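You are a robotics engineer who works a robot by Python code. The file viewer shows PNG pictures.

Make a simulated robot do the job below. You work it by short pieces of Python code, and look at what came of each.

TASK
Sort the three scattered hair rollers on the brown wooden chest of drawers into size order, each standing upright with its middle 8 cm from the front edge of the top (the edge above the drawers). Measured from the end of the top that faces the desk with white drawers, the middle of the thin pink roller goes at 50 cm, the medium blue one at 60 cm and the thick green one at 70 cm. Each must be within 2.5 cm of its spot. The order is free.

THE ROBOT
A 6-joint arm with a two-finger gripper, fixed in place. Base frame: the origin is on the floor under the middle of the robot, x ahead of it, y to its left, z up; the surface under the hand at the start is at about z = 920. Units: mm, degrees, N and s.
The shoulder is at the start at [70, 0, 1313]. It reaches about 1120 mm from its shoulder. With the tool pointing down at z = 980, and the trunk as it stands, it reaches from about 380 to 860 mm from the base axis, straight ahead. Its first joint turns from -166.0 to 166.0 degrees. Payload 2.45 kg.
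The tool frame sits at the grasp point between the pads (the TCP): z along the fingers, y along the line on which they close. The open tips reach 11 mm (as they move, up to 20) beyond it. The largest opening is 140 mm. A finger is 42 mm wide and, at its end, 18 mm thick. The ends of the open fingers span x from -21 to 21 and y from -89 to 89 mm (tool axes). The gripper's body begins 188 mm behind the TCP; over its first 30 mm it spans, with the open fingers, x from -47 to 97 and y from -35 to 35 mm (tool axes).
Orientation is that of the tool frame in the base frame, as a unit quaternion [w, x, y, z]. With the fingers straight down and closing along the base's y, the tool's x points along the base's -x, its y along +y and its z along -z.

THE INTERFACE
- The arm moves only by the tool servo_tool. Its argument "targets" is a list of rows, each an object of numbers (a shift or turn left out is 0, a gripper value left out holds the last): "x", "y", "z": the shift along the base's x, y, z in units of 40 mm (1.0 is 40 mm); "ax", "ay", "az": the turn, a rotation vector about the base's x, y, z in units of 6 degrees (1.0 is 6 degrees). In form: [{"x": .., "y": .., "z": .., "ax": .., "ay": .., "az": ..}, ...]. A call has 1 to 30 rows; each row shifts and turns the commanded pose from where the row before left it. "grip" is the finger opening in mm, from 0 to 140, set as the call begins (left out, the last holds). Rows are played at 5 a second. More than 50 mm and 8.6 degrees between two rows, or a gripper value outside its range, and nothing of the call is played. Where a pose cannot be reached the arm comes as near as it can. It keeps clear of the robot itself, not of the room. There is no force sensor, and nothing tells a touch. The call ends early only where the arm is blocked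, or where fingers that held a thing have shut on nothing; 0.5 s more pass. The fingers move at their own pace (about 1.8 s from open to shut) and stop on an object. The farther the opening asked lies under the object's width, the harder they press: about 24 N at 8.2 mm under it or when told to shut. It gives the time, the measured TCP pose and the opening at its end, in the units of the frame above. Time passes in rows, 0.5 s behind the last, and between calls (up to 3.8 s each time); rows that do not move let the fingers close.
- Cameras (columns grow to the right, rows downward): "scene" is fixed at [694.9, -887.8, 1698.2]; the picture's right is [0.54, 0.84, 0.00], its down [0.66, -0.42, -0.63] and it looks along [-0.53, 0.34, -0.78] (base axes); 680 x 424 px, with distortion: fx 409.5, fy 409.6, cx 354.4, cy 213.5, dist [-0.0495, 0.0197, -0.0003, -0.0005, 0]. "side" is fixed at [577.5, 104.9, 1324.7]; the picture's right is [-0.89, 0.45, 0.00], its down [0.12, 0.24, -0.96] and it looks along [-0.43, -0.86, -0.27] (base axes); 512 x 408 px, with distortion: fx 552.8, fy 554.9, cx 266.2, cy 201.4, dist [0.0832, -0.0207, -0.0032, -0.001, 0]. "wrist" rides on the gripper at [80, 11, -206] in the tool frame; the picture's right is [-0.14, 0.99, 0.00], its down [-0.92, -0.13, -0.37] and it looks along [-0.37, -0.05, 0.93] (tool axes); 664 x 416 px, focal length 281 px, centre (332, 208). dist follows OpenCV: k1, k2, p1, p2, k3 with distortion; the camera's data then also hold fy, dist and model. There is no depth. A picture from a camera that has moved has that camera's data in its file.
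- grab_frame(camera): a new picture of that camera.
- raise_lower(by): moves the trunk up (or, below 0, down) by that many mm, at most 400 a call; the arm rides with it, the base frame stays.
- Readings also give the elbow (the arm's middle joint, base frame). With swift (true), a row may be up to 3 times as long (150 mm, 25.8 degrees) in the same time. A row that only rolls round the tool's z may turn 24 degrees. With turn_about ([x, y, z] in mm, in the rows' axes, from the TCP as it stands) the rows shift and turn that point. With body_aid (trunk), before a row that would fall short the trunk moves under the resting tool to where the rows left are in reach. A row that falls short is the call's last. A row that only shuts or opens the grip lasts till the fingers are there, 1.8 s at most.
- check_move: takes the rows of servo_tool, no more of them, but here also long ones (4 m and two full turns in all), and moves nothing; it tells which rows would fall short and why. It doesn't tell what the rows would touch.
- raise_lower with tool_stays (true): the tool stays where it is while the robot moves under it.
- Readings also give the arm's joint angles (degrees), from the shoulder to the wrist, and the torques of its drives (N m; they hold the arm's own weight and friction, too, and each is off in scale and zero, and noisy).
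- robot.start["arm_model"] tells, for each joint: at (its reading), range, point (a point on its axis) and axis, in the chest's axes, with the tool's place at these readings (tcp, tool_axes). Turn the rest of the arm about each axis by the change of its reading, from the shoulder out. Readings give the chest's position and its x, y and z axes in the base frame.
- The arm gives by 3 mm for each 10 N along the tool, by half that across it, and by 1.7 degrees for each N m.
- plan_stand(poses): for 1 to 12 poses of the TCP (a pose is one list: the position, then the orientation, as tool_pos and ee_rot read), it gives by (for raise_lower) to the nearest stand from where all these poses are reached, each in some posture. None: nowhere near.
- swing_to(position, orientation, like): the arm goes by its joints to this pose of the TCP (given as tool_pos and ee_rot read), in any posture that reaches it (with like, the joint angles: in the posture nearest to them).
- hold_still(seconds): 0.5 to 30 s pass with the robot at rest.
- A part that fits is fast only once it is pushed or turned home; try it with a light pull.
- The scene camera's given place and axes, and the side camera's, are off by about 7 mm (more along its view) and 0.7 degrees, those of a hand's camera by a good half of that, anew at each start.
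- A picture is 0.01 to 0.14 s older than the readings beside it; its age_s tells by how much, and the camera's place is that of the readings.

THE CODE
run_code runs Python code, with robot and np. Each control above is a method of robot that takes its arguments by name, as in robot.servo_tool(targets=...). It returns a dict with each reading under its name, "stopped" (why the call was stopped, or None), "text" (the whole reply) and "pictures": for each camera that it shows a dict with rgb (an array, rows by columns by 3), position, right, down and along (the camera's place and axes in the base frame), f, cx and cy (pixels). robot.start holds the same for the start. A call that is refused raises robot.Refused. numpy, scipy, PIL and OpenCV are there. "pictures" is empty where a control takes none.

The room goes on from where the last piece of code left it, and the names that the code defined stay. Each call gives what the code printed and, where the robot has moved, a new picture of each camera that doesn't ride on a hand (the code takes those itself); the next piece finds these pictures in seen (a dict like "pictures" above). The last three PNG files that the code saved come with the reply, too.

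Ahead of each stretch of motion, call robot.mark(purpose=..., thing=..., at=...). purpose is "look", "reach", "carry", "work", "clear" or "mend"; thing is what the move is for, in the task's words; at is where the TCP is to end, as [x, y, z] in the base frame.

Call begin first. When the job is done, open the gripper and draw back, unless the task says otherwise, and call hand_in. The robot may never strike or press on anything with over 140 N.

Request:
begin()

```text
The code runs in /workdir/runs/start0.
time: 0.0
tool_pos: [-168.1, -597.1, 1196.6]
ee_rot: [0.0, 0.0, 1.0, 0.0]
finger_gap: 139.9
joint angles: [111.8, 35.3, 0.0, 77.6, 0.0, 67.2, -111.8]
joint torques: [-1.21, -27.36, -0.9, -10.18, 0.12, -0.04, 0.02]
elbow: [-30.5, -253.6, 1628.0]
trunk travel left (down, up): [-123.0, 107.0]
chest position: [40.0, 0.2, 1313.8]
chest axes: [[1.0, 0.0004, 0.0], [-0.0004, 1.0, 0.0], [0.0, 0.0, 1.0]]
at 0 s; pictures: scene, side
```

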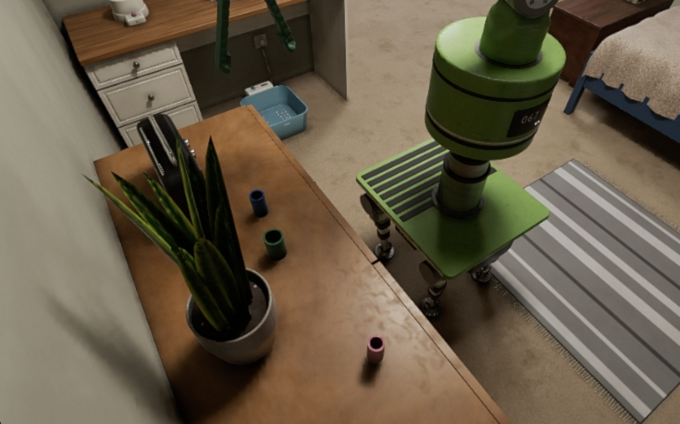

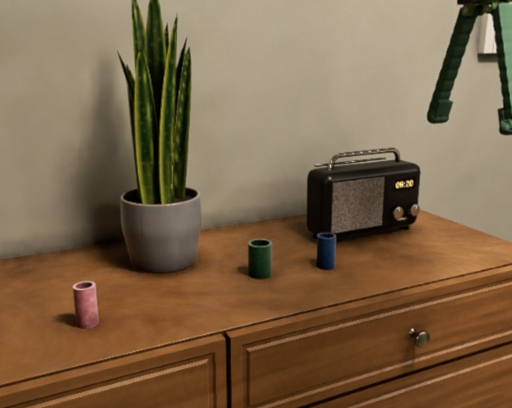

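```python
import cv2, json
from PIL import Image
print({k:v for k,v in robot.start.items() if k not in('pictures',)})
P={}
for c in ['scene','side','wrist']:
    r=robot.grab_frame(camera=c)
    p=r['pictures'][c]; P[c]=p
    print(c,{k:v for k,v in p.items() if k!='rgb'})
    im=Image.fromarray(p['rgb']); im.resize((im.width*2,im.height*2),Image.LANCZOS).save(f'{c}0.png')
```

```text
{'stopped': None, 'text': 'time: 0.0\ntool_pos: [-168.1, -597.1, 1196.6]\nee_rot: [0.0, 0.0, 1.0, 0.0]\nfinger_gap: 139.9\njoint angles: [111.8, 35.3, 0.0, 77.6, 0.0, 67.2, -111.8]\njoint torques: [-1.21, -27.36, -0.9, -10.18, 0.12, -0.04, 0.02]\nelbow: [-30.5, -253.6, 1628.0]\ntrunk travel left (down, up): [-123.0, 107.0]\nchest position: [40.0, 0.2, 1313.8]\nchest axes: [[1.0, 0.0004, 0.0], [-0.0004, 1.0, 0.0], [0.0, 0.0, 1.0]]', 'time': 0.0, 'tool_pos': [-168.1, -597.1, 1196.6], 'ee_rot': [0.0, 0.0, 1.0, 0.0], 'finger_gap': 139.9, 'joint angles': [111.8, 35.3, 0.0, 77.6, 0.0, 67.2, -111.8], 'joint torques': [-1.21, -27.36, -0.9, -10.18, 0.12, -0.04, 0.02], 'elbow': [-30.5, -253.6, 1628.0], 'trunk travel left (down, up)': [-123.0, 107.0], 'chest position': [40.0, 0.2, 1313.8], 'chest axes': [[1.0, 0.0004, 0.0], [-0.0004, 1.0, 0.0], [0.0, 0.0, 1.0]], 'arm_model': {'at': [111.78, 35.25, 0.0, 77.59, 0.0, 67.16, -111.8], 'range': [[-164.0, 164.0], [-84.0, 118.0], [0.0, 0.0], [2.0, 147.0], [-164.0, 164.0], [-115.0, 115.0], [-172.0, 172.0]], 'point': [[30.0, 0.0, -175.0], [30.0, 0.0, 0.0], [3.3, -66.9, 101.9], [-71.2, -253.3, 316.6], [-119.0, -372.9, 305.8], [-208.3, -596.4, 204.4], [-208.3, -596.4, 134.4]], 'axis': [[0.0, 0.0, -1.0], [0.9286, -0.3711, 0.0], [0.0, 0.0, 0.0], [0.9286, -0.3711, 0.0], [-0.342, -0.8558, -0.3882], [0.9286, -0.371, -0.0001], [-0.0001, 0.0, -1.0]], 'slides': [False,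 False, False, False, False, False, False], 'tcp': [-208.3, -596.4, -115.6], 'tool_axes': [[-1.0, -0.0004, 0.0001], [-0.0004, 1.0, 0.0], [-0.0001, 0.0, -1.0]]}}
scene {'position': array([ 694.9, -887.8, 1698.2]), 'right': array([0.537 , 0.8436, 0.    ]), 'down': array([ 0.657 , -0.4183, -0.6272]), 'along': array([-0.5291,  0.3368, -0.7788]), 'f': 409.5, 'cx': 354.4, 'cy': 213.5, 'fy': 409.6, 'dist': array([-0.0495,  0.0197, -0.0003, -0.0005,  0.    ]), 'model': 'radial', 'age_s': 0.109}
side {'position': array([ 577.5,  104.9, 1324.7]), 'right': array([-0.8922,  0.4517,  0.    ]), 'down': array([ 0.1232,  0.2433, -0.9621]), 'along': array([-0.4345, -0.8584, -0.2727]), 'f': 552.8, 'cx': 266.2, 'cy': 201.4, 'fy': 554.9, 'dist': array([ 0.0832, -0.0207, -0.0032, -0.001 ,  0.    ]), 'model': 'radial', 'age_s': 0.077}
wrist {'position': array([-248.8, -585.1, 1402.6]), 'right': array([ 1.375e-01,  9.905e-01, -4.000e-04]), 'down': array([ 0.9206, -0.1277,  0.3692]), 'along': array([ 0.3657, -0.0511, -0.9293]), 'f': 280.9, 'cx': 332.0, 'cy': 208.0, 'age_s': 0.027}
at 0 s; pictures: scene0.png, side0.png, wrist0.png
```

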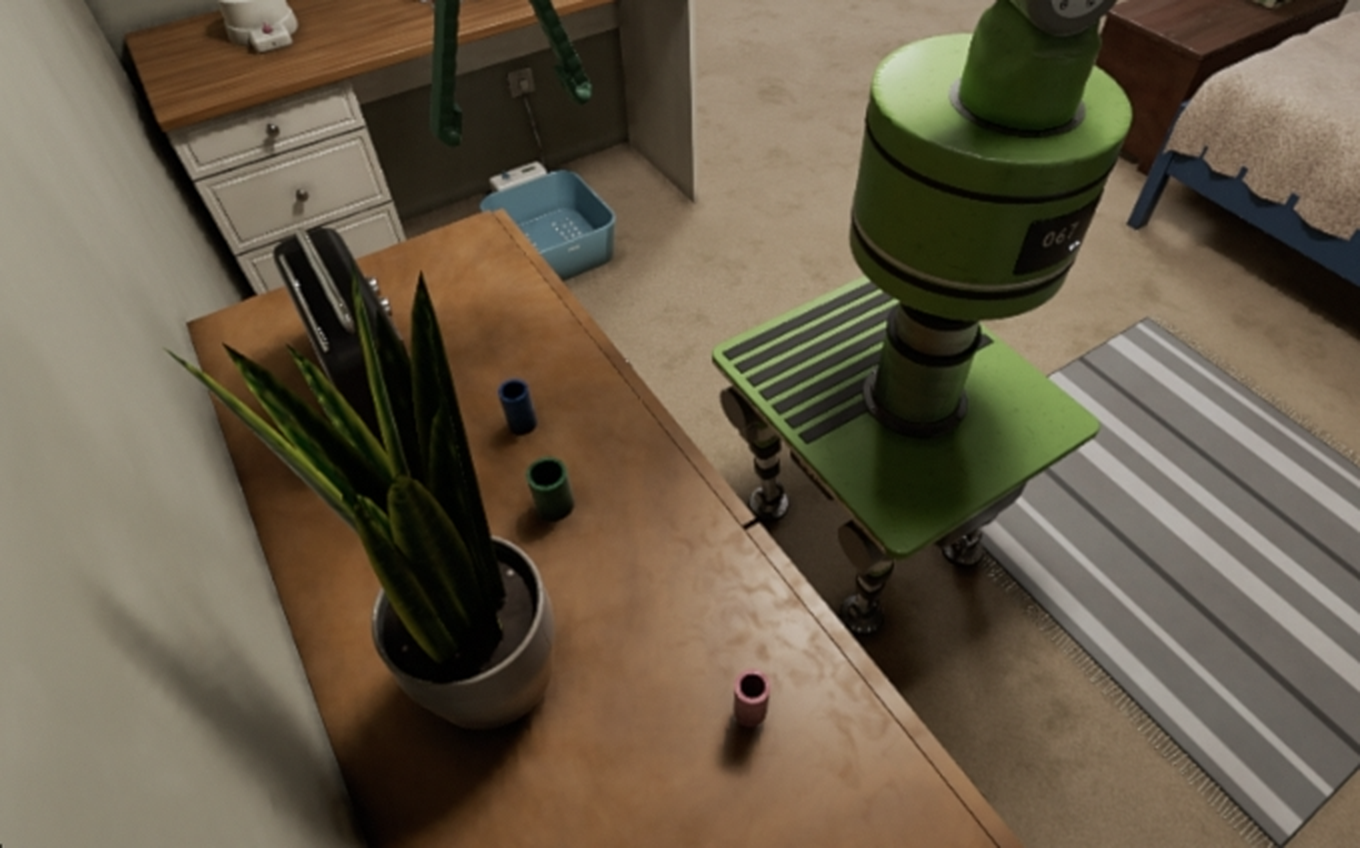

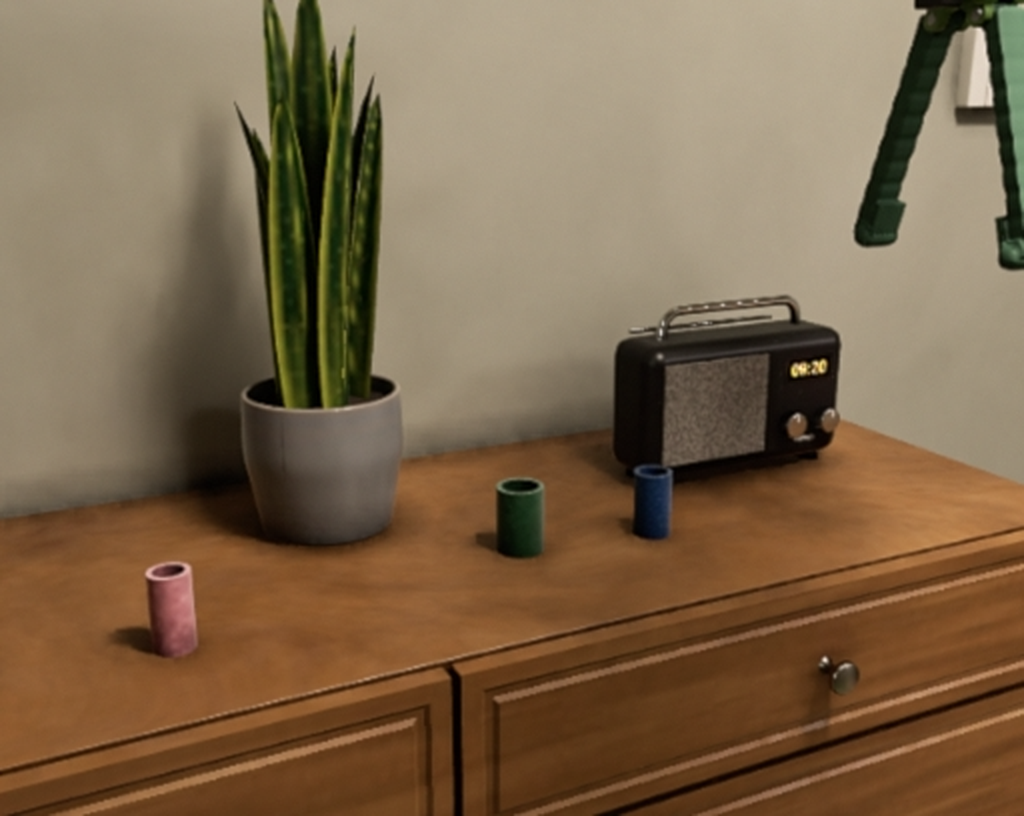

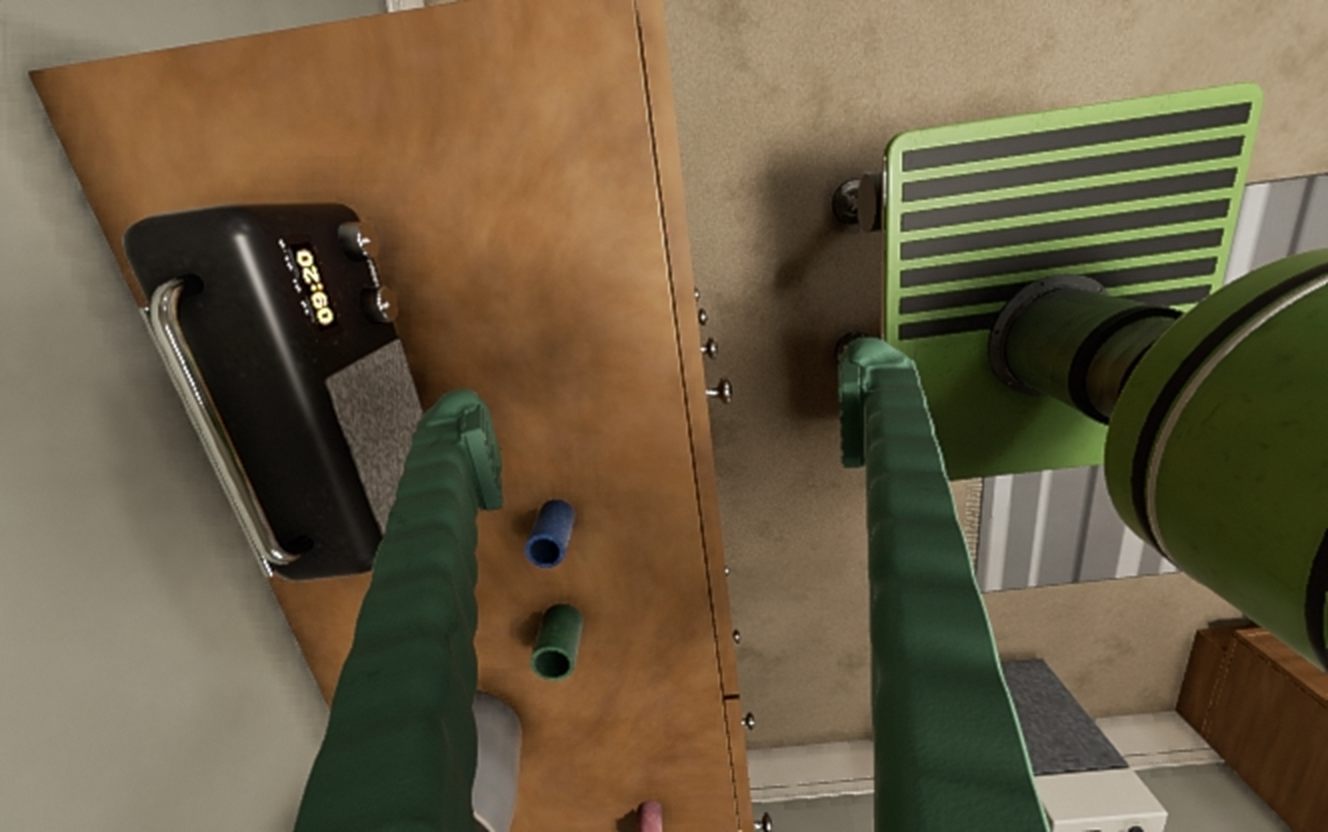

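```python
def K(p): return np.array([[p['f'],0,p['cx']],[0,p.get('fy',p['f']),p['cy']],[0,0,1.]])
def Rm(p): return np.array([p['right'],p['down'],p['along']]).T
def ray(p,u,v):
    d=np.array(p.get('dist',np.zeros(5)),float)
    n=cv2.undistortPoints(np.array([[[u,v]]],float),K(p),d)[0,0]
    r=Rm(p)@np.array([n[0],n[1],1]); return np.array(p['position'],float),r/np.linalg.norm(r)
def onz(p,u,v,z):
    o,r=ray(p,u,v); return o+r*(z-o[2])/r[2]
def proj(p,X):
    X=np.atleast_2d(X).astype(float); c=(X-p['position'])@np.linalg.inv(Rm(p)).T
    return cv2.projectPoints(c,np.zeros(3),np.zeros(3),K(p),np.array(p.get('dist',np.zeros(5)),float))[0][:,0]
def tri(obs):
    A=np.zeros((3,3));b=np.zeros(3);L=[]
    for p,u,v in obs:
        o,r=ray(p,u,v);M=np.eye(3)-np.outer(r,r);A+=M;b+=M@o;L.append((o,M))
    X=np.linalg.solve(A,b);return X.round(1),[round(float(np.linalg.norm(M@(X-o))),1) for o,M in L]
def crop(p,u,v,h=25,s=8):
    im=cv2.copyMakeBorder(p['rgb'],100,100,100,100,cv2.BORDER_CONSTANT)
    c=im[100+v-h:100+v+h,100+u-h:100+u+h]
    c=(255*(c/255.)**0.7).astype(np.uint8)
    c=cv2.resize(c,None,fx=s,fy=s,interpolation=cv2.INTER_CUBIC).copy()
    for k in range(u-h,u+h):
        if k%10==0:
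            x=int((k-(u-h)+.5)*s);cv2.line(c,(x,0),(x,8),(255,255,0),1);cv2.putText(c,str(k),(x-12,20),0,.4,(255,255,0),1)
            for j in range(v-h,v+h):
                if j%10==0: cv2.circle(c,(x,int((j-(v-h)+.5)*s)),1,(255,255,0),-1)
    for k in range(v-h,v+h):
        if k%10==0:
            y=int((k-(v-h)+.5)*s);cv2.line(c,(0,y),(8,y),(255,255,0),1);cv2.putText(c,str(k),(10,y+4),0,.4,(255,255,0),1)
    return c
def sheet(name,L,n=3):
    while len(L)%n: L.append(np.zeros_like(L[0]))
    Image.fromarray(np.vstack([np.hstack(L[i:i+n]) for i in range(0,len(L),n)])).save(name)
S,D,W=P['scene'],P['side'],P['wrist']
sheet('a.png',[crop(S,258,203),crop(S,275,244),crop(S,375,349),crop(S,250,110),crop(S,376,262),crop(S,98,162)])
sheet('b.png',[crop(D,326,250),crop(D,260,258),crop(D,86,304,25),crop(D,226,334),crop(D,422,212),crop(D,490,260)])
sheet('c.png',[crop(W,275,267),crop(W,278,320),crop(W,325,400),crop(W,322,15),crop(W,365,348),crop(W,22,36)])
```

```text
at 0 s; pictures: a.png, b.png, c.png
```

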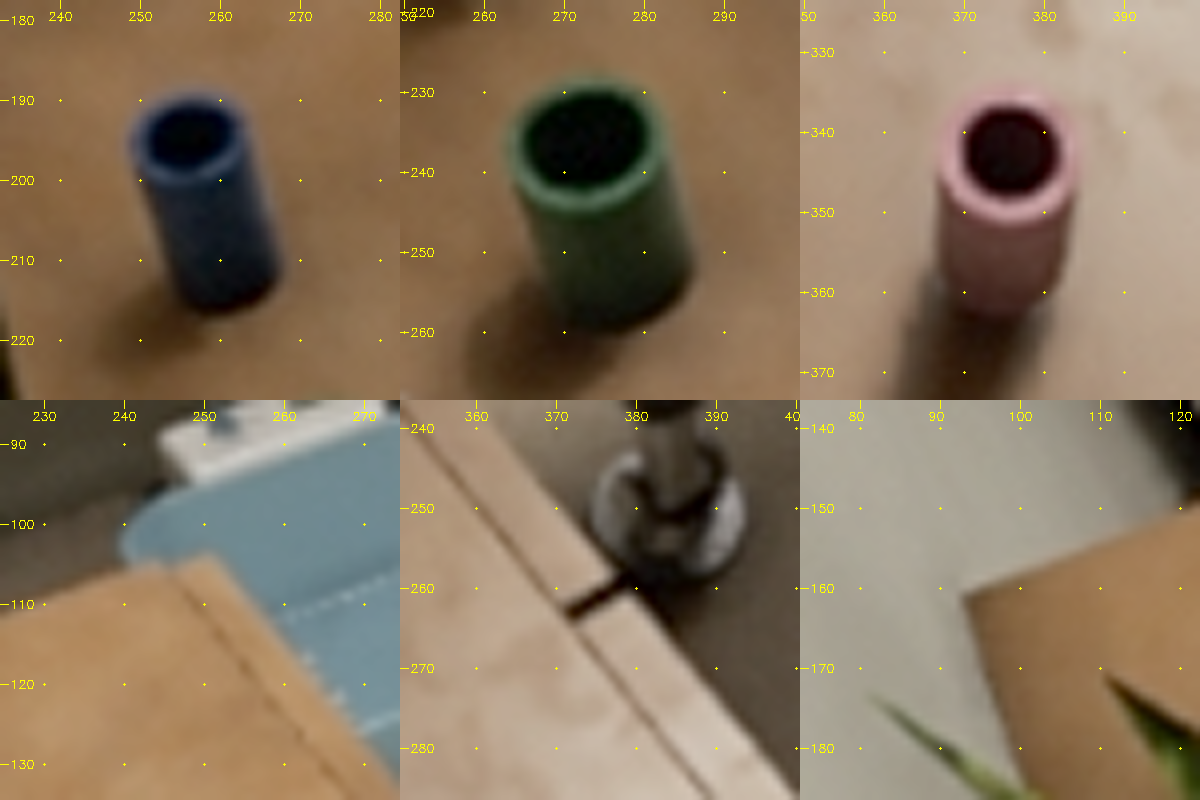

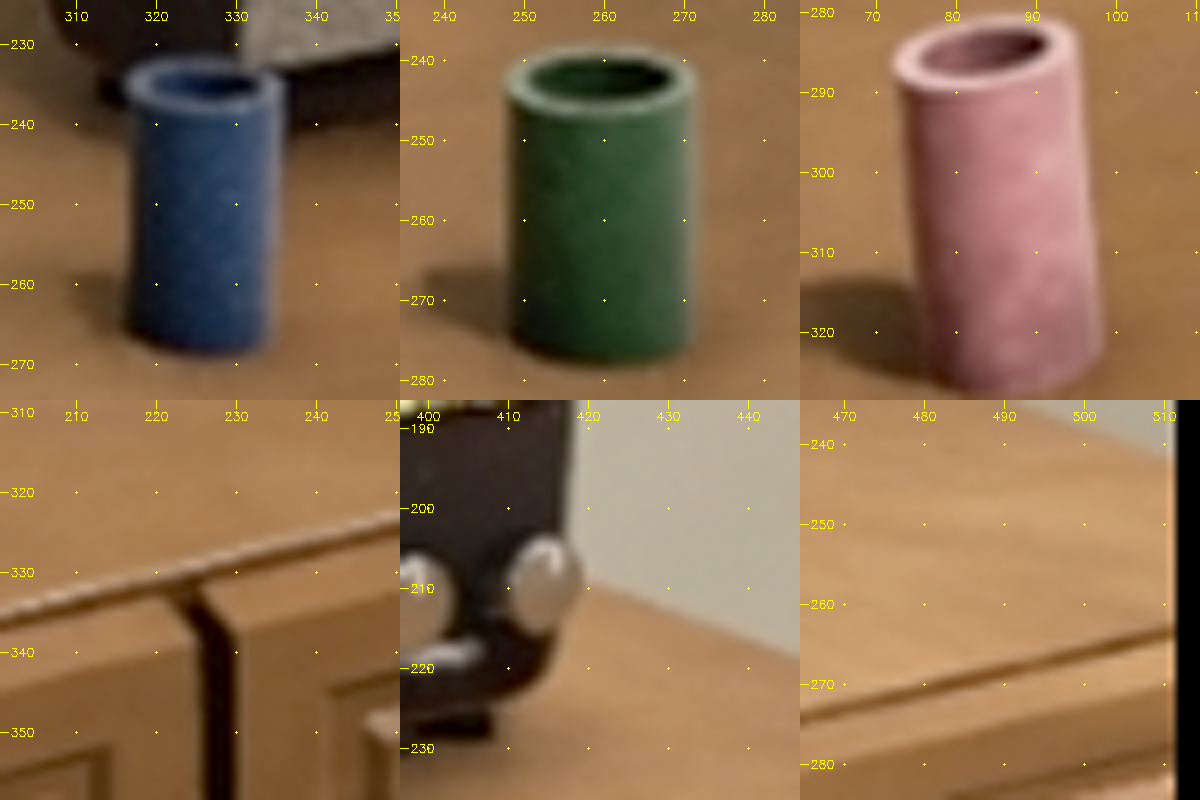

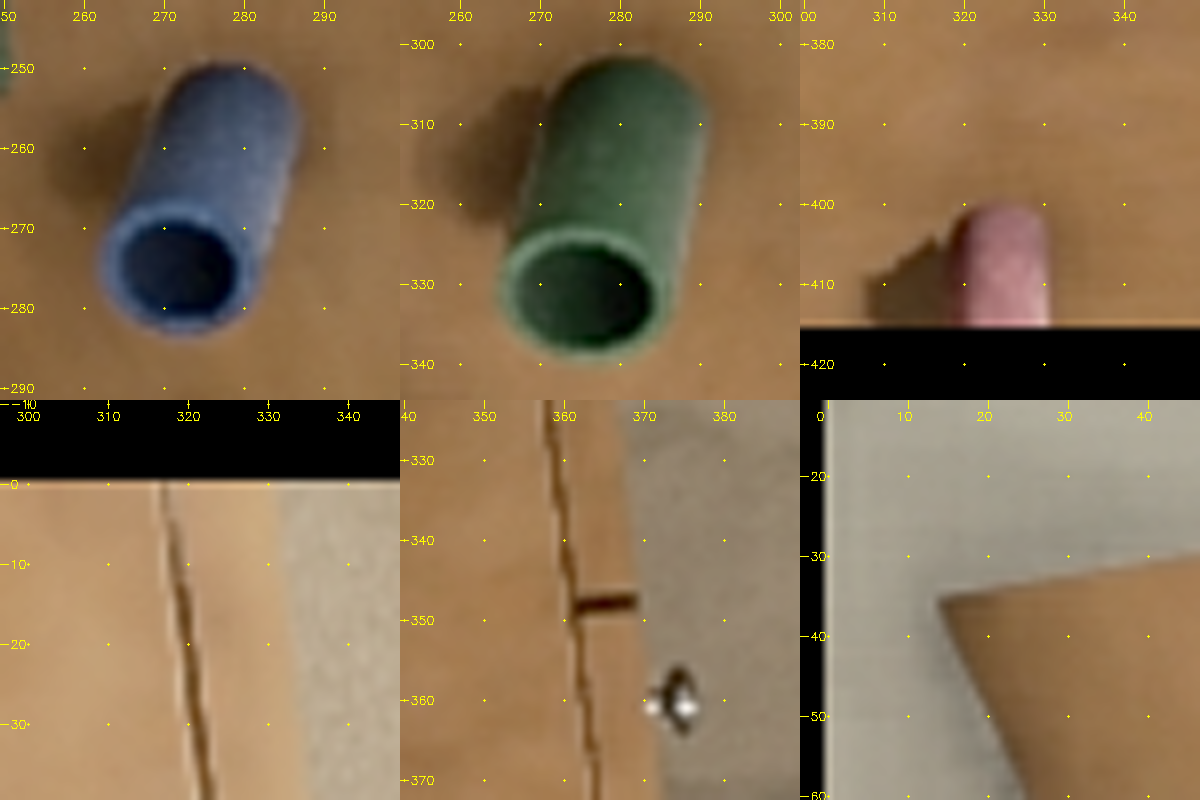

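```python
obs={'blue':[(S,256.3,194.5),(D,326,235),(W,271.8,275.1)],
'green':[(S,272.8,235.8),(D,259.6,242.3),(W,275.6,331.3)],
'pink':[(S,375.8,342.2),(D,83.7,284.9)],
'gap':[(S,371.3,263.3),(D,222.5,331.8),(W,361.2,348.3)],
'backcorner':[(S,92.8,161),(W,13.7,35.4)],
'blueb':[(S,260.3,211),(D,325.3,266),(W,278.3,256.8)],
'greenb':[(S,276.5,252.3),(D,259.5,273.8),(W,280.7,309)],
'pinkb':[(S,374.5,355),(D,87,323),(W,324.4,403.5)]}
for k,o in obs.items():
    print(k,tri(o))
    if len(o)==3:
        for a,b in[(0,1),(0,2),(1,2)]: print('    ',tri([o[a],o[b]]))
for z in(915,920,925):
  print(z)
  for n,p,pts in[('S',S,[(245,105.3),(92.8,161),(371.3,263.3),(500,423)]),('W',W,[(13.7,35.4),(230,0),(316.8,0),(361.2,348.3)]),('D',D,[(222.5,331.8),(511,263),(420,209.3),(511,242),(0,386)])]:
    print(n,[onz(p,*q,z).round(0)[:2].tolist() for q in pts])
```

```text
blue (array([  29.4, -735.4,  975.8]), [4.4, 4.4, 3.8])
     (array([  24.4, -738.1,  972.1]), [2.6, 2.6])
     (array([  32.6, -737.1,  975.9]), [2.9, 2.9])
     (array([  29.2, -731.2,  978.6]), [2.5, 2.5])
green (array([ 159.7, -755.5,  976.3]), [3.3, 3.7, 3.0])
     (array([ 156.6, -757.4,  973.1]), [2.3, 2.3])
     (array([ 162.7, -756.8,  976.7]), [1.9, 1.9])
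     (array([ 158.8, -752.4,  978.5]), [2.3, 2.3])
pink (array([ 475.8, -703.7,  976.8]), [2.3, 2.3])
gap (array([ 301.1, -592. ,  911.8]), [1.2, 2.9, 2.4])
     (array([ 299.6, -591.6,  909.5]), [1.4, 1.4])
     (array([ 302.9, -593.1,  913.1]), [0.2, 0.2])
     (array([ 300.4, -591.4,  912.7]), [2.5, 2.5])
backcorner (array([ -405.4, -1065.4,   899.4]), [2.8, 2.8])
blueb (array([  29. , -735.6,  913.2]), [5.2, 4.7, 4.8])
     (array([  22.7, -739.3,  908.2]), [2.1, 2.1])
     (array([  32.1, -737.3,  914.1]), [4.0, 4.0])
     (array([  29.5, -730.5,  916.1]), [2.9, 2.9])
greenb (array([ 160. , -756.7,  913.4]), [3.8, 4.1, 3.2])
     (array([ 156.6, -759.1,  909.9]), [2.7, 2.7])
     (array([ 163. , -758. ,  913.4]), [2.3, 2.3])
     (array([ 159. , -753.1,  916.2]), [2.2, 2.2])
pinkb (array([ 476.7, -704.9,  914.9]), [2.7, 3.1, 1.4])
     (array([ 476.4, -704.2,  913.9]), [2.7, 2.7])
     (array([ 479.2, -705.4,  914.7]), [0.8, 0.8])
     (array([ 474.5, -704.8,  915.9]), [1.6, 1.6])
915
S [[-390.0, -605.0], [-388.0, -1064.0], [304.0, -594.0], [700.0, -587.0]]
W [[-399.0, -1047.0], [-397.0, -713.0], [-380.0, -589.0], [301.0, -593.0]]
D [[302.0, -583.0], [-300.0, -582.0], [-394.0, -939.0], [-397.0, -664.0], [595.0, -588.0]]
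920
S [[-383.0, -607.0], [-381.0, -1063.0], [306.0, -596.0], [700.0, -589.0]]
W [[-397.0, -1042.0], [-396.0, -712.0], [-379.0, -589.0], [295.0, -593.0]]
D [[305.0, -575.0], [-289.0, -573.0], [-382.0, -926.0], [-385.0, -655.0], [595.0, -579.0]]
925
S [[-376.0, -608.0], [-374.0, -1062.0], [309.0, -598.0], [700.0, -591.0]]
W [[-396.0, -1038.0], [-394.0, -711.0], [-377.0, -589.0], [290.0, -593.0]]
D [[308.0, -567.0], [-278.0, -565.0], [-370.0, -913.0], [-373.0, -645.0], [595.0, -571.0]]
at 0 s; pictures: none, as the robot has not moved
```

```python
from scipy.optimize import least_squares
from scipy.spatial.transform import Rotation as Ro
sheet('a.png',[crop(W,190,10),crop(W,110,20),crop(W,225,10),crop(S,490,410),crop(S,200,122),crop(D,20,382)])
print(np.round(np.linalg.norm(onz(D,316.5,235,976)-onz(D,336,235,976))),np.round(np.linalg.norm(onz(D,247.7,242,976)-onz(D,271.6,242,976))),np.round(np.linalg.norm(onz(S,367,342,976)-onz(S,384.5,342,976))))
print('pot rim',tri([(S,232,310),(D,160.5,196)]), 'leaf tips',tri([(S,210.5,135),(D,176.5,14)]),tri([(S,210.5,135),(D,189,46)]))
print('radio knob',tri([(D,398,213),(W,194,152)]))
```

```text
37.0 44.0 32.0
pot rim (array([ 304.7, -898.4, 1040.9]), [9.8, 9.8]) leaf tips (array([ 270.7, -828.1, 1368.4]), [0.1, 0.1]) (array([ 243.2, -825.9, 1329.8]), [13.8, 13.8])
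radio knob (array([-201.7, -802.7,  970.7]), [3.4, 3.4])
at 0 s; pictures: a.png
```

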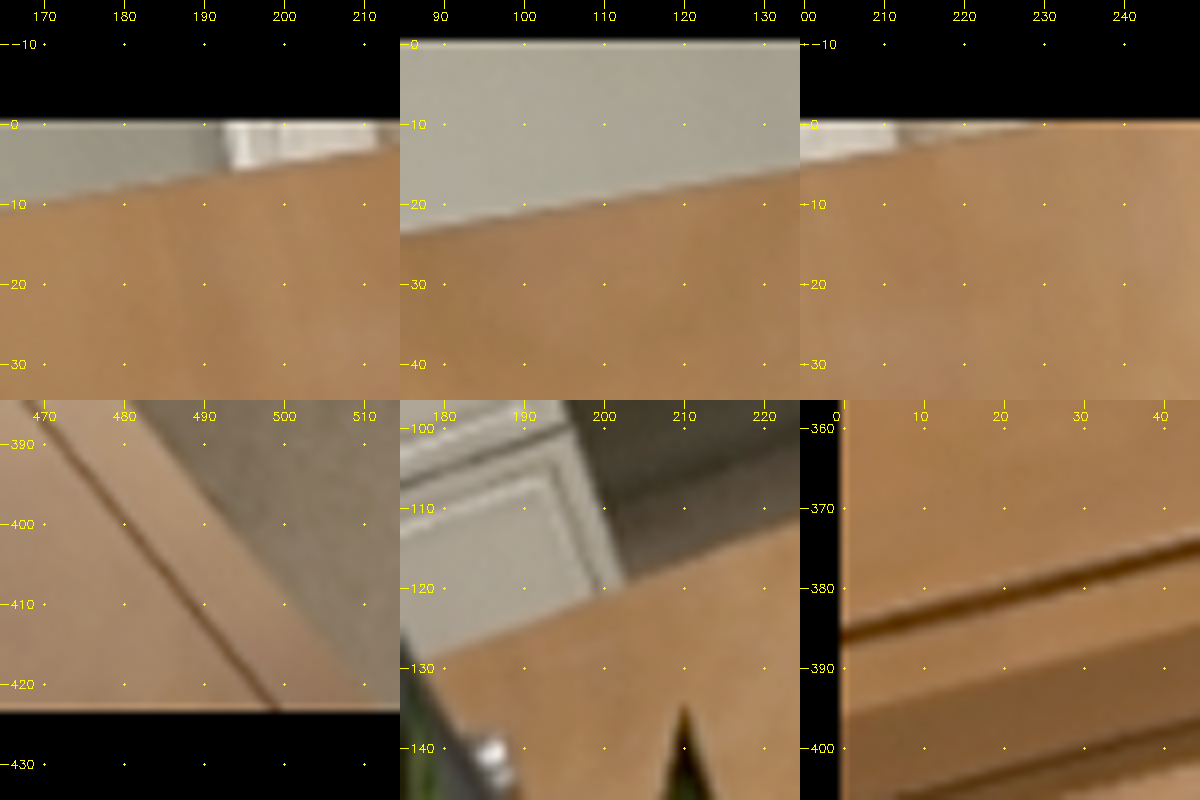

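```python
def adj(p,x):
    q=dict(p);R0=Rm(p);R=R0@Ro.from_rotvec(np.radians(x[3:6])).as_matrix()
    q['position']=np.array(p['position'])+R0@x[:3];q['right'],q['down'],q['along']=R.T;return q
S['id']=0;D['id']=1;W['id']=2
front=[(S,245,105.3),(S,371.3,263.6),(S,498.5,423),(S,480,401.5),(W,316.8,0),(W,322.5,39),(W,361.2,348.3),(D,222.5,331.0),(D,511,262.6),(D,0,385.3)]
end=[(S,243,105.3),(S,92.8,161),(S,200,120.2),(W,13.7,35.4),(W,110,19.5),(W,200,4.8),(D,420,209.3),(D,511,242)]
# points: name -> list of (cam,u,v,top?)
pts={k:[(*o,1) for o in obs[k]]+[(*o,0) for o in obs[k+'b']] for k in('blue','green','pink')}
pts['gap']=[(*o,0) for o in obs['gap']];pts['bc']=[(*o,0) for o in obs['backcorner']]
def BA(verbose=True):
    names=list(pts)
    def res(x):
        C=x[:18].reshape(3,6);z0,h,cx,cy,th=x[18:23];r=[]
        for i,(a,b) in enumerate([(5,.45),(5,.45),(2.7,.25)]):
            r+=list(C[i,:3]/np.array([a,a,1.6*a]))+list(C[i,3:]/b)
        r.append((z0-920)/6)
        ex=np.array([np.cos(th),np.sin(th),0]);ey=np.array([-np.sin(th),np.cos(th),0]);c=np.array([cx,cy,z0])
        for L,e in((front,ex),(end,ey)):
            for p,u,v in L:
                q=adj(p,C[p['id']]);X=onz(q,u,v,z0);F=c+e*((X-c)@e);a,b=proj(q,[F,F+5*e]);t=(b-a)/np.linalg.norm(b-a)
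                d=np.array([u,v])-a;r.append((d[0]*t[1]-d[1]*t[0])/.6)
        for j,n in enumerate(names):
            for p,u,v,t in pts[n]:
                r+=list((proj(adj(p,C[p['id']]),[*x[23+2*j:25+2*j],z0+t*h])[0]-[u,v])/(.5 if t else .9))
        return np.array(r)
    x0=np.r_[np.zeros(18),915,63,-395,-592,0,np.concatenate([onz(*pts[n][0][:3],915+63*pts[n][0][3])[:2] for n in names])]
    s=least_squares(res,x0,x_scale='jac',diff_step=None);x=s.x;sd=np.sqrt(np.diag(np.linalg.inv(s.jac.T@s.jac)))
    print('cost',s.cost,len(s.fun));print(x[:18].reshape(3,6).round(2));print('z0,h,cx,cy,th',x[18:23].round(4),sd[18:23].round(3))
    for j,n in enumerate(names):print(n,x[23+2*j:25+2*j].round(1),sd[23+2*j:25+2*j].round(1))
    return x
x=BA();C=x[:18].reshape(3,6)
S2,D2=adj(S,C[0]),adj(D,C[1])
for a in[(210,135),(179,141),(144,172),(112,172),(82,174),(201,238),(180,248),(222,175)]:
    for b in[(117,51),(134,-3),(155,-8),(166.5,23),(177,14),(187,38),(189,46),(140,50),(127,64)]:
        X,e=tri([(S2,*a),(D2,*b)])
        if e[0]<5:print(a,b,X,e)
```

```text
cost 9.606968638369834 81
[[-0.54 -0.62  3.01  0.18  0.37  0.63]
 [-1.95 -0.91  0.73  0.07 -0.13 -0.15]
 [ 0.32  0.15 -1.62  0.02  0.08 -0.26]]
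z0,h,cx,cy,th [ 9.164320e+02  6.364030e+01 -3.971145e+02 -5.891572e+02 -1.000000e-03] [3.343e+00 7.690e-01 3.899e+00 3.044e+00 3.000e-03]
blue [  31.6 -731.6] [2.8 2.9]
green [ 161.6 -752.1] [2.9 3. ]
pink [ 477.  -701.8] [3.6 3.3]
gap [ 302.8 -588.7] [3.2 3.2]
bc [ -397.2 -1048.4] [4.4 4.7]
(210, 135) (155, -8) [ 309.5 -828.7 1401. ] [0.6, 0.6]
(210, 135) (177, 14) [ 274.9 -823.8 1371.3] [1.8, 1.8]
(179, 141) (155, -8) [ 300.8 -860.8 1402.8] [1.6, 1.6]
(179, 141) (177, 14) [ 264.1 -858.9 1372.2] [0.8, 0.8]
(144, 172) (134, -3) [ 323.6 -906.9 1398. ] [0.3, 0.3]
(144, 172) (166.5, 23) [ 269.8 -909.4 1356.8] [2.2, 2.2]
(144, 172) (187, 38) [ 234.  -910.7 1330.6] [4.4, 4.4]
(144, 172) (189, 46) [ 227.4 -912.2 1320. ] [0.2, 0.2]
(112, 172) (134, -3) [ 314.7 -934.9 1402.1] [2.5, 2.5]
(112, 172) (166.5, 23) [ 257.8 -941.6 1360.2] [0.9, 0.9]
(112, 172) (187, 38) [ 219.7 -945.7 1333.4] [1.1, 1.1]
(112, 172) (189, 46) [ 212.6 -947.9 1322.5] [3.3, 3.3]
(82, 174) (134, -3) [ 307.1 -960.9 1405.3] [4.0, 4.0]
(82, 174) (166.5, 23) [ 247.3 -971.8 1362.6] [2.7, 2.7]
(82, 174) (187, 38) [ 207.1 -978.7 1335.1] [0.8, 0.8]
(201, 238) (117, 51) [ 363.8 -885.8 1311.1] [0.0, 0.0]
(201, 238) (127, 64) [ 347.9 -885.9 1290.8] [1.1, 1.1]
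(180, 248) (117, 51) [ 360.  -911.  1309.4] [2.1, 2.1]
(180, 248) (127, 64) [ 343.4 -912.4 1288.5] [1.1, 1.1]
at 0 s; pictures: none, as the robot has not moved
```

```python
W2=adj(W,C[2])
print('radio grille corners',tri([(D2,383.5,177),(W2,163,189)]),tri([(D2,382,224),(W2,199.5,170)]), onz(D2,331.5,233,936), 'handle',tri([(D2,330,169),(W2,150,276)]))
R0=Ro.from_quat([0,1,0,0])
def wq(R): q=R.as_quat(); return [float(q[3]),*map(float,q[:3])]
cur={'p':np.array(robot.start['tool_pos']),'R':R0}
def rows_for(way,R=None,step=40,rad=40,rot_span=(0,1),nmin=3):
    pts_=[cur['p']]+[np.array(w,float) for w in way];path=[pts_[0]]
    for i in range(1,len(pts_)-1):
        a,b,c=pts_[i-1:i+2];la,lc=np.linalg.norm(a-b),np.linalg.norm(c-b)
        s=b+(a-b)/la*min(rad,la*.5);e=b+(c-b)/lc*min(rad,lc*.5)
        for t in np.linspace(0,1,15):path.append((1-t)**2*s+2*t*(1-t)*b+t*t*e)
    path.append(pts_[-1]);path=np.array(path);L=np.r_[0,np.cumsum(np.linalg.norm(np.diff(path,axis=0),axis=1)+1e-9)]
    R=cur['R'] if R is None else R;rv=(R*cur['R'].inv()).as_rotvec(degrees=True)
    for n in range(nmin,31):
        k=np.arange(n);w=np.minimum(np.minimum((k+.7)/2.7,(n-k-.4)/3.2),1);s=np.r_[0,np.cumsum(w)]/w.sum()
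        f=np.clip((s-rot_span[0])/(rot_span[1]-rot_span[0]),0,1)
        if np.diff(s).max()*L[-1]<=step and np.diff(f).max()*np.linalg.norm(rv)<7.5:break
    Q=np.array([np.interp(s*L[-1],L,path[:,j]) for j in range(3)]).T
    rows=[dict(zip(('x','y','z','ax','ay','az'),map(float,np.r_[d/40,rv*g/6]))) for d,g in zip(np.diff(Q,axis=0),np.diff(f))]
    return rows,pts_[-1],R
def show(r): print({k:r.get(k) for k in('stopped','time','tool_pos','ee_rot','finger_gap','joint angles','joint torques')})
def go(way,R=None,grip=None,**kw):
    rows,p,R=rows_for(way,R,**kw)
    r=robot.servo_tool(targets=rows,**({} if grip is None else {'grip':grip}));cur['p'],cur['R']=p,R;show(r)
    if r['stopped']: print(r['text']);raise RuntimeError('stopped')
    return r
def grip(g):
    r=robot.servo_tool(targets=[{}],grip=g);show(r);return r
def snap(c,name=None,s=2):
    p=robot.grab_frame(camera=c)['pictures'][c];p['id']={'scene':0,'side':1,'wrist':2}[c]
    if name: im=Image.fromarray(p['rgb']);im.resize((im.width*s,im.height*s),Image.LANCZOS).save(name)
    return p
for n,p,R in[('blue',(32,-732,955),R0),('green',(162,-752,955),R0),('green up',(162,-752,1050),R0),('gt',(303,-669,955),R0)]+[(f'pink{t} {z}',(477,-702,z),Ro.from_euler('y',-t,degrees=True)*R0) for t in(0,10,15,20) for z in(955,1040)]:
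    d=np.array(p)-cur['p'];rv=(R*R0.inv()).as_rotvec(degrees=True)
    print(n,robot.check_move(targets=[dict(zip(('x','y','z','ax','ay','az'),map(float,np.r_[d/40,rv/6])))])['text'])
```

```text
radio grille corners (array([-167. , -819.4, 1052.9]), [0.0, 0.0]) (array([-167.1, -816.4,  948.9]), [1.2, 1.2]) [ -55.71018969 -843.71403109  936.        ] handle (array([ -55.9, -862.9, 1075.6]), [3.6, 3.6])
blue every row is in reach
green every row is in reach
green up every row is in reach
gt every row is in reach
pink0 955 would fall short: row 1 (row 1: the arm is stretched; short by 10.0 mm and 0.0 degrees; no clear posture reaches the last pose from here; it does with the tool turned by [-15.0, 0.0, 0.0] degrees about the base axes; with body_aid the robot looks for a place from which the rows are in reach)
pink0 1040 would fall short: row 1 (row 1: the arm is stretched; short by 13.0 mm and 0.0 degrees; no clear posture reaches the last pose from here; it does with the tool turned by [-15.0, 0.0, 0.0] degrees about the base axes; with body_aid the robot looks for a place from which the rows are in reach)
pink10 955 every row is in reach
pink10 1040 every row is in reach
pink15 955 every row is in reach
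pink15 1040 every row is in reach
pink20 955 every row is in reach
pink20 1040 every row is in reach
at 0 s; pictures: scene, side
```

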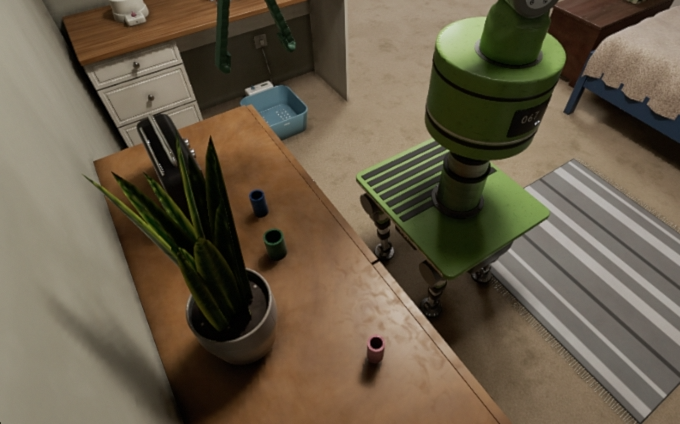

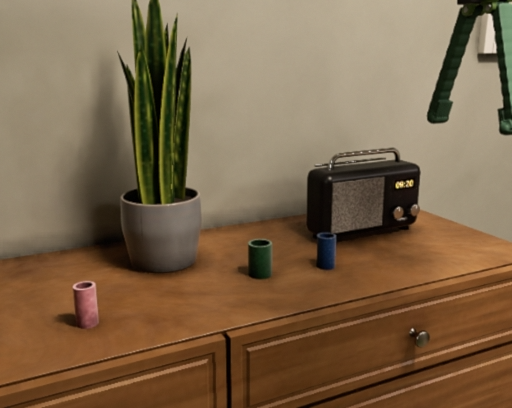

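```python
robot.mark(purpose='reach',thing='medium blue roller',at=[32,-732,956])
r=go([(31.6,-731.6,1075),(31.6,-731.6,1020)],grip=68)
W1=snap('wrist','w.png');D1=snap('side','d.png');S1=snap('scene')
print(proj(adj(W1,C[2]),[[31.6,-731.6,980],[161.6,-752,980],[302.8,-588.7,916.4]]))
q=proj(adj(W1,C[2]),[[31.6,-731.6,970],[161.6,-752,970],[31,-589,916.4],[-200,-589,916.4],[200,-589,916.4]]).round().astype(int)
sheet('a.png',[crop(W1,int(u),int(np.clip(v,0,415)),40,5) for u,v in q])
```

```text
{'stopped': None, 'time': 2.6, 'tool_pos': [32.9, -728.9, 1021.2], 'ee_rot': [-0.001, 0.0, 1.0, 0.0], 'finger_gap': 68.3, 'joint angles': [92.9, 58.6, 0.0, 60.9, -0.1, 60.5, -92.8], 'joint torques': [-0.73, -34.19, -0.86, -9.67, 0.17, -0.12, -0.02]}
[[326.90806392 189.0330006 ]
 [325.03657379 303.51419962]
 [450.39619119 339.08496423]]
at 3 s; pictures: scene, side, w.png, d.png, a.png
```

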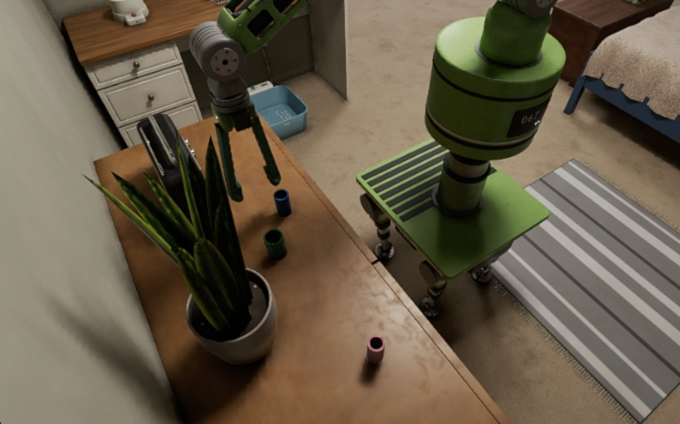

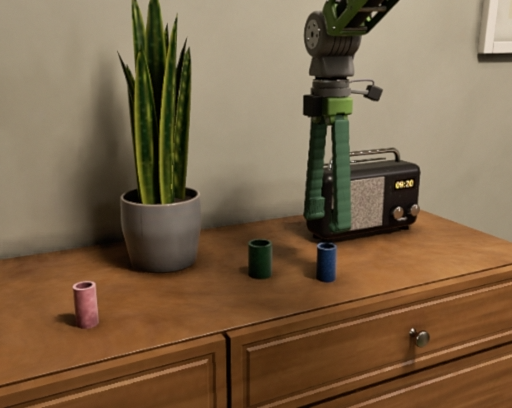

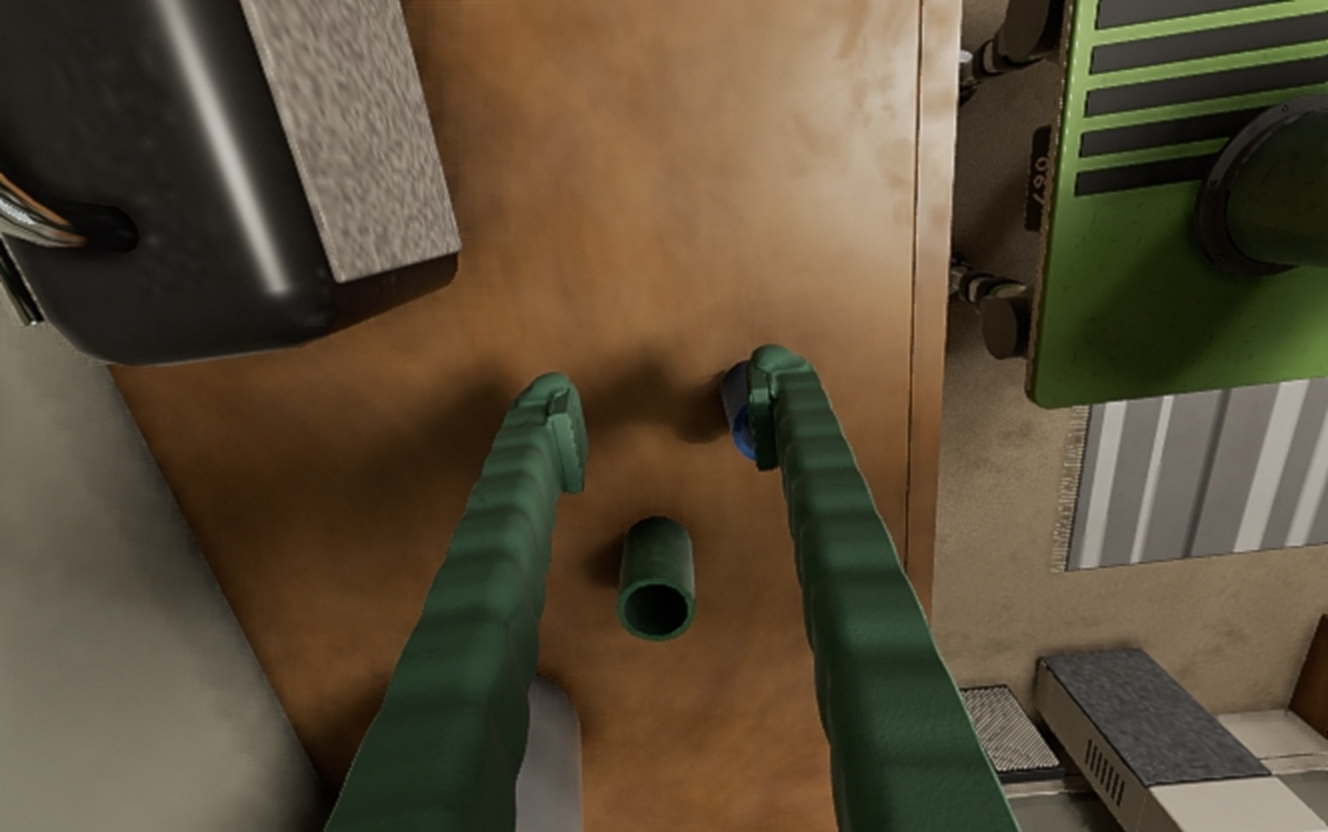

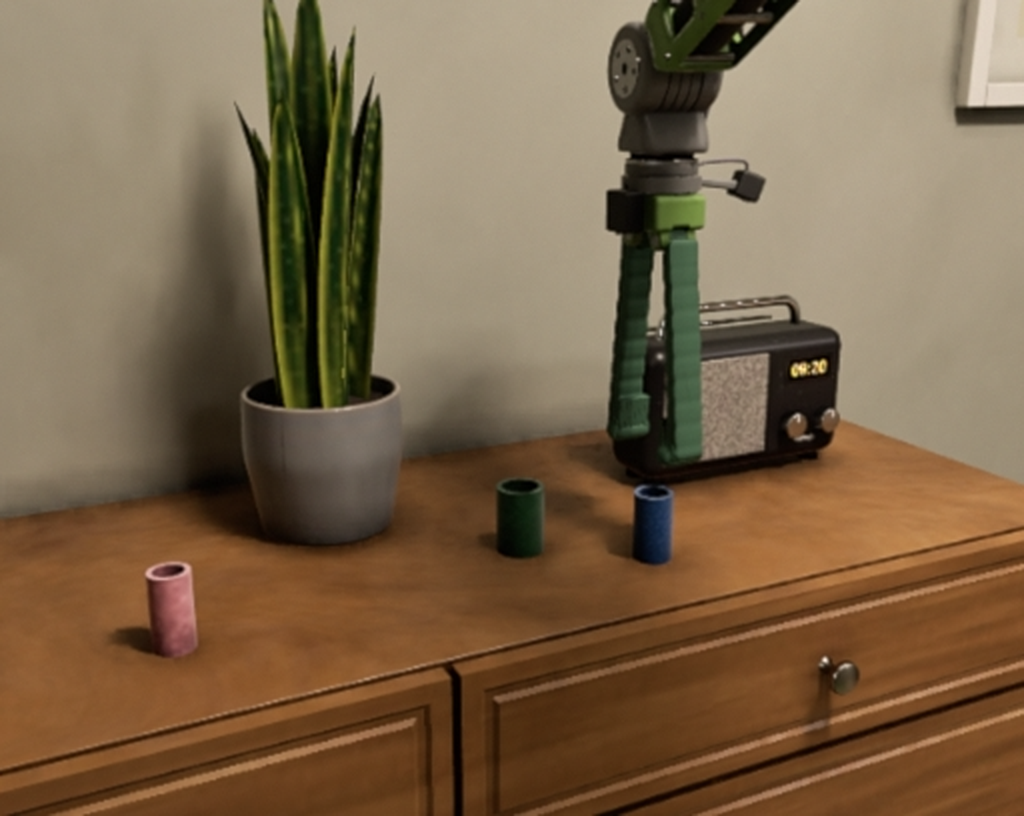

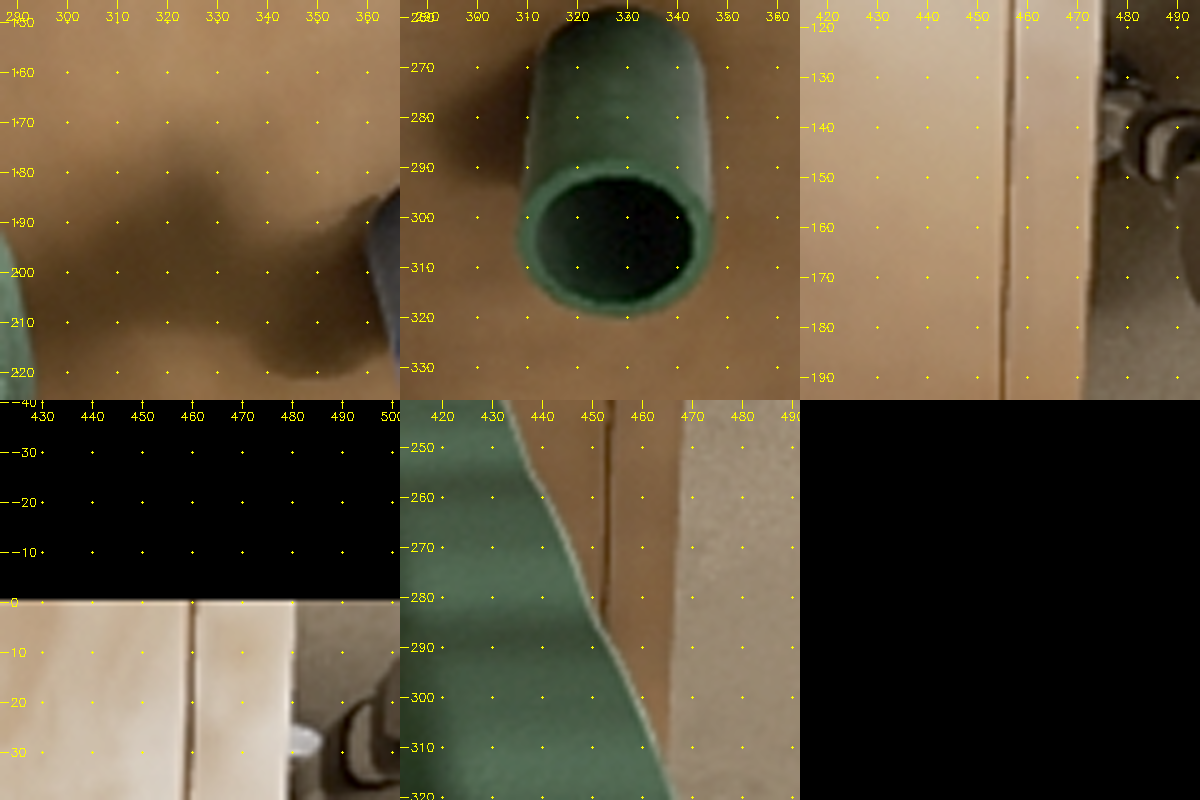

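```python
S1b=snap('scene');D1b=snap('side');W1b=snap('wrist')
sheet('a.png',[crop(S1,283,203),crop(S1b,283,203),crop(D1b,326,262),crop(W1b,375,205),crop(S1b,275,244),crop(S1b,375,349)])
print(W1b['position'],W1['position'])
```

```text
[ -45.6 -716.5 1226.9] [ -45.6 -716.5 1226.9]
at 3 s; pictures: a.png
```

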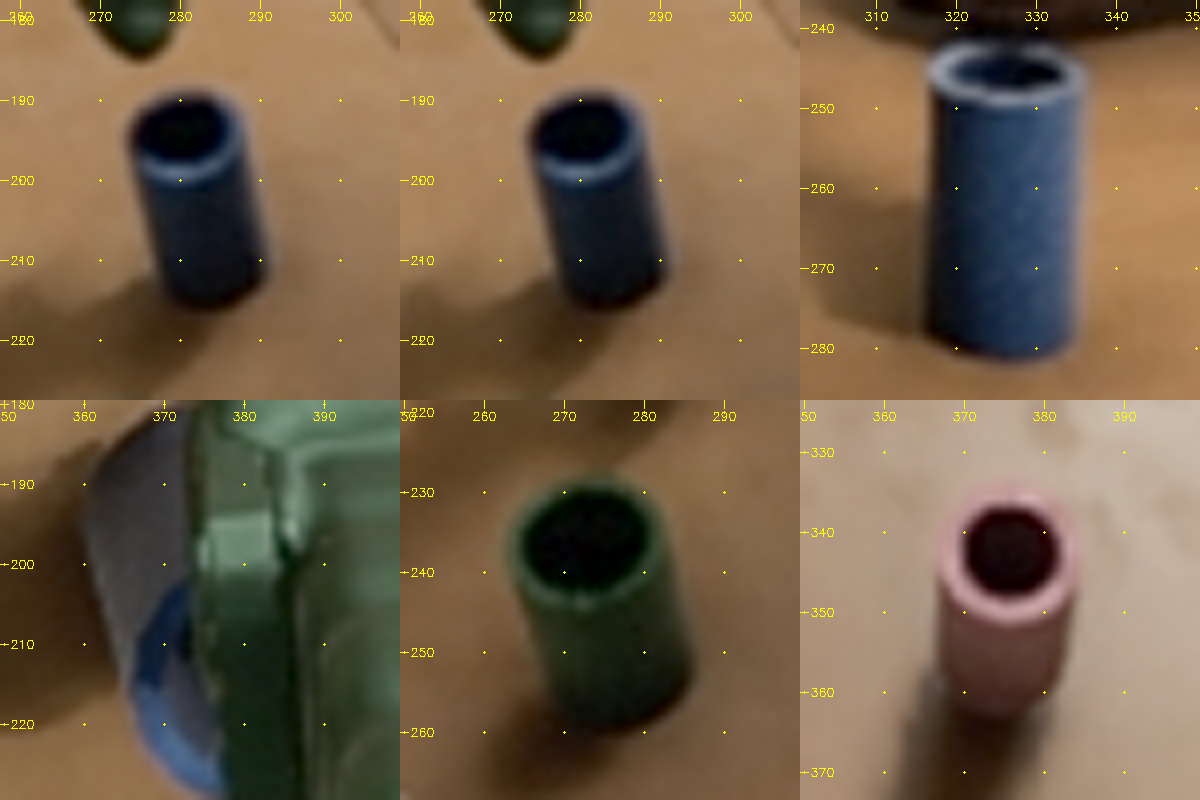

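```python
pts['blue2']=[(S1,280.4,193.8,1),(D1,326.3,245.4,1),(S1,283.6,210.5,0),(D1,325.4,277.7,0)]
pts['green'].append((W1,327.6,304.8,1))
front+= [(W1,459.8,0),(W1,455.9,155),(W1,452.6,270)]
x=BA();C=x[:18].reshape(3,6)
```

```text
cost 13.750051666387831 94
[[ 2.22 -0.9   4.29  0.2   0.32  0.47]
 [-0.81 -1.37 -0.03  0.03 -0.2  -0.23]
 [-0.62  0.17 -0.94 -0.06  0.29 -0.39]]
z0,h,cx,cy,th [ 9.170408e+02  6.352900e+01 -3.954887e+02 -5.895941e+02  2.500000e-03] [3.036e+00 6.030e-01 3.008e+00 2.918e+00 3.000e-03]
blue [  32.6 -730.1] [2.6 2.6]
green [ 163.1 -749.5] [2.6 2.5]
pink [ 477.6 -699. ] [3.2 2.7]
gap [ 303.4 -586.6] [2.9 2.9]
bc [ -393.8 -1046.6] [3. 4.]
blue2 [  62.6 -681.7] [2.7 2.7]
at 3 s; pictures: none, as the robot has not moved
```

```python
robot.mark(purpose='reach',thing='medium blue roller',at=[63,-682,956])
r=go([(62.6,-681.7,1016)],step=28)
W3=snap('wrist');
q=proj(adj(W3,C[2]),[[62.6,-681.7,980.5]]);print(q)
Image.fromarray(crop(W3,330,205,90,5)).save('a.png')
```

```text
{'stopped': None, 'time': 3.8, 'tool_pos': [60.2, -680.5, 1015.8], 'ee_rot': [-0.001, 0.0, 1.0, -0.002], 'finger_gap': 68.3, 'joint angles': [90.7, 51.6, 0.0, 76.1, -0.2, 52.0, -90.6], 'joint torques': [-0.54, -30.65, -1.06, -9.14, 0.19, -0.02, -0.05]}
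[[330.02535679 192.77332009]]
at 4 s; pictures: scene, side, a.png
```

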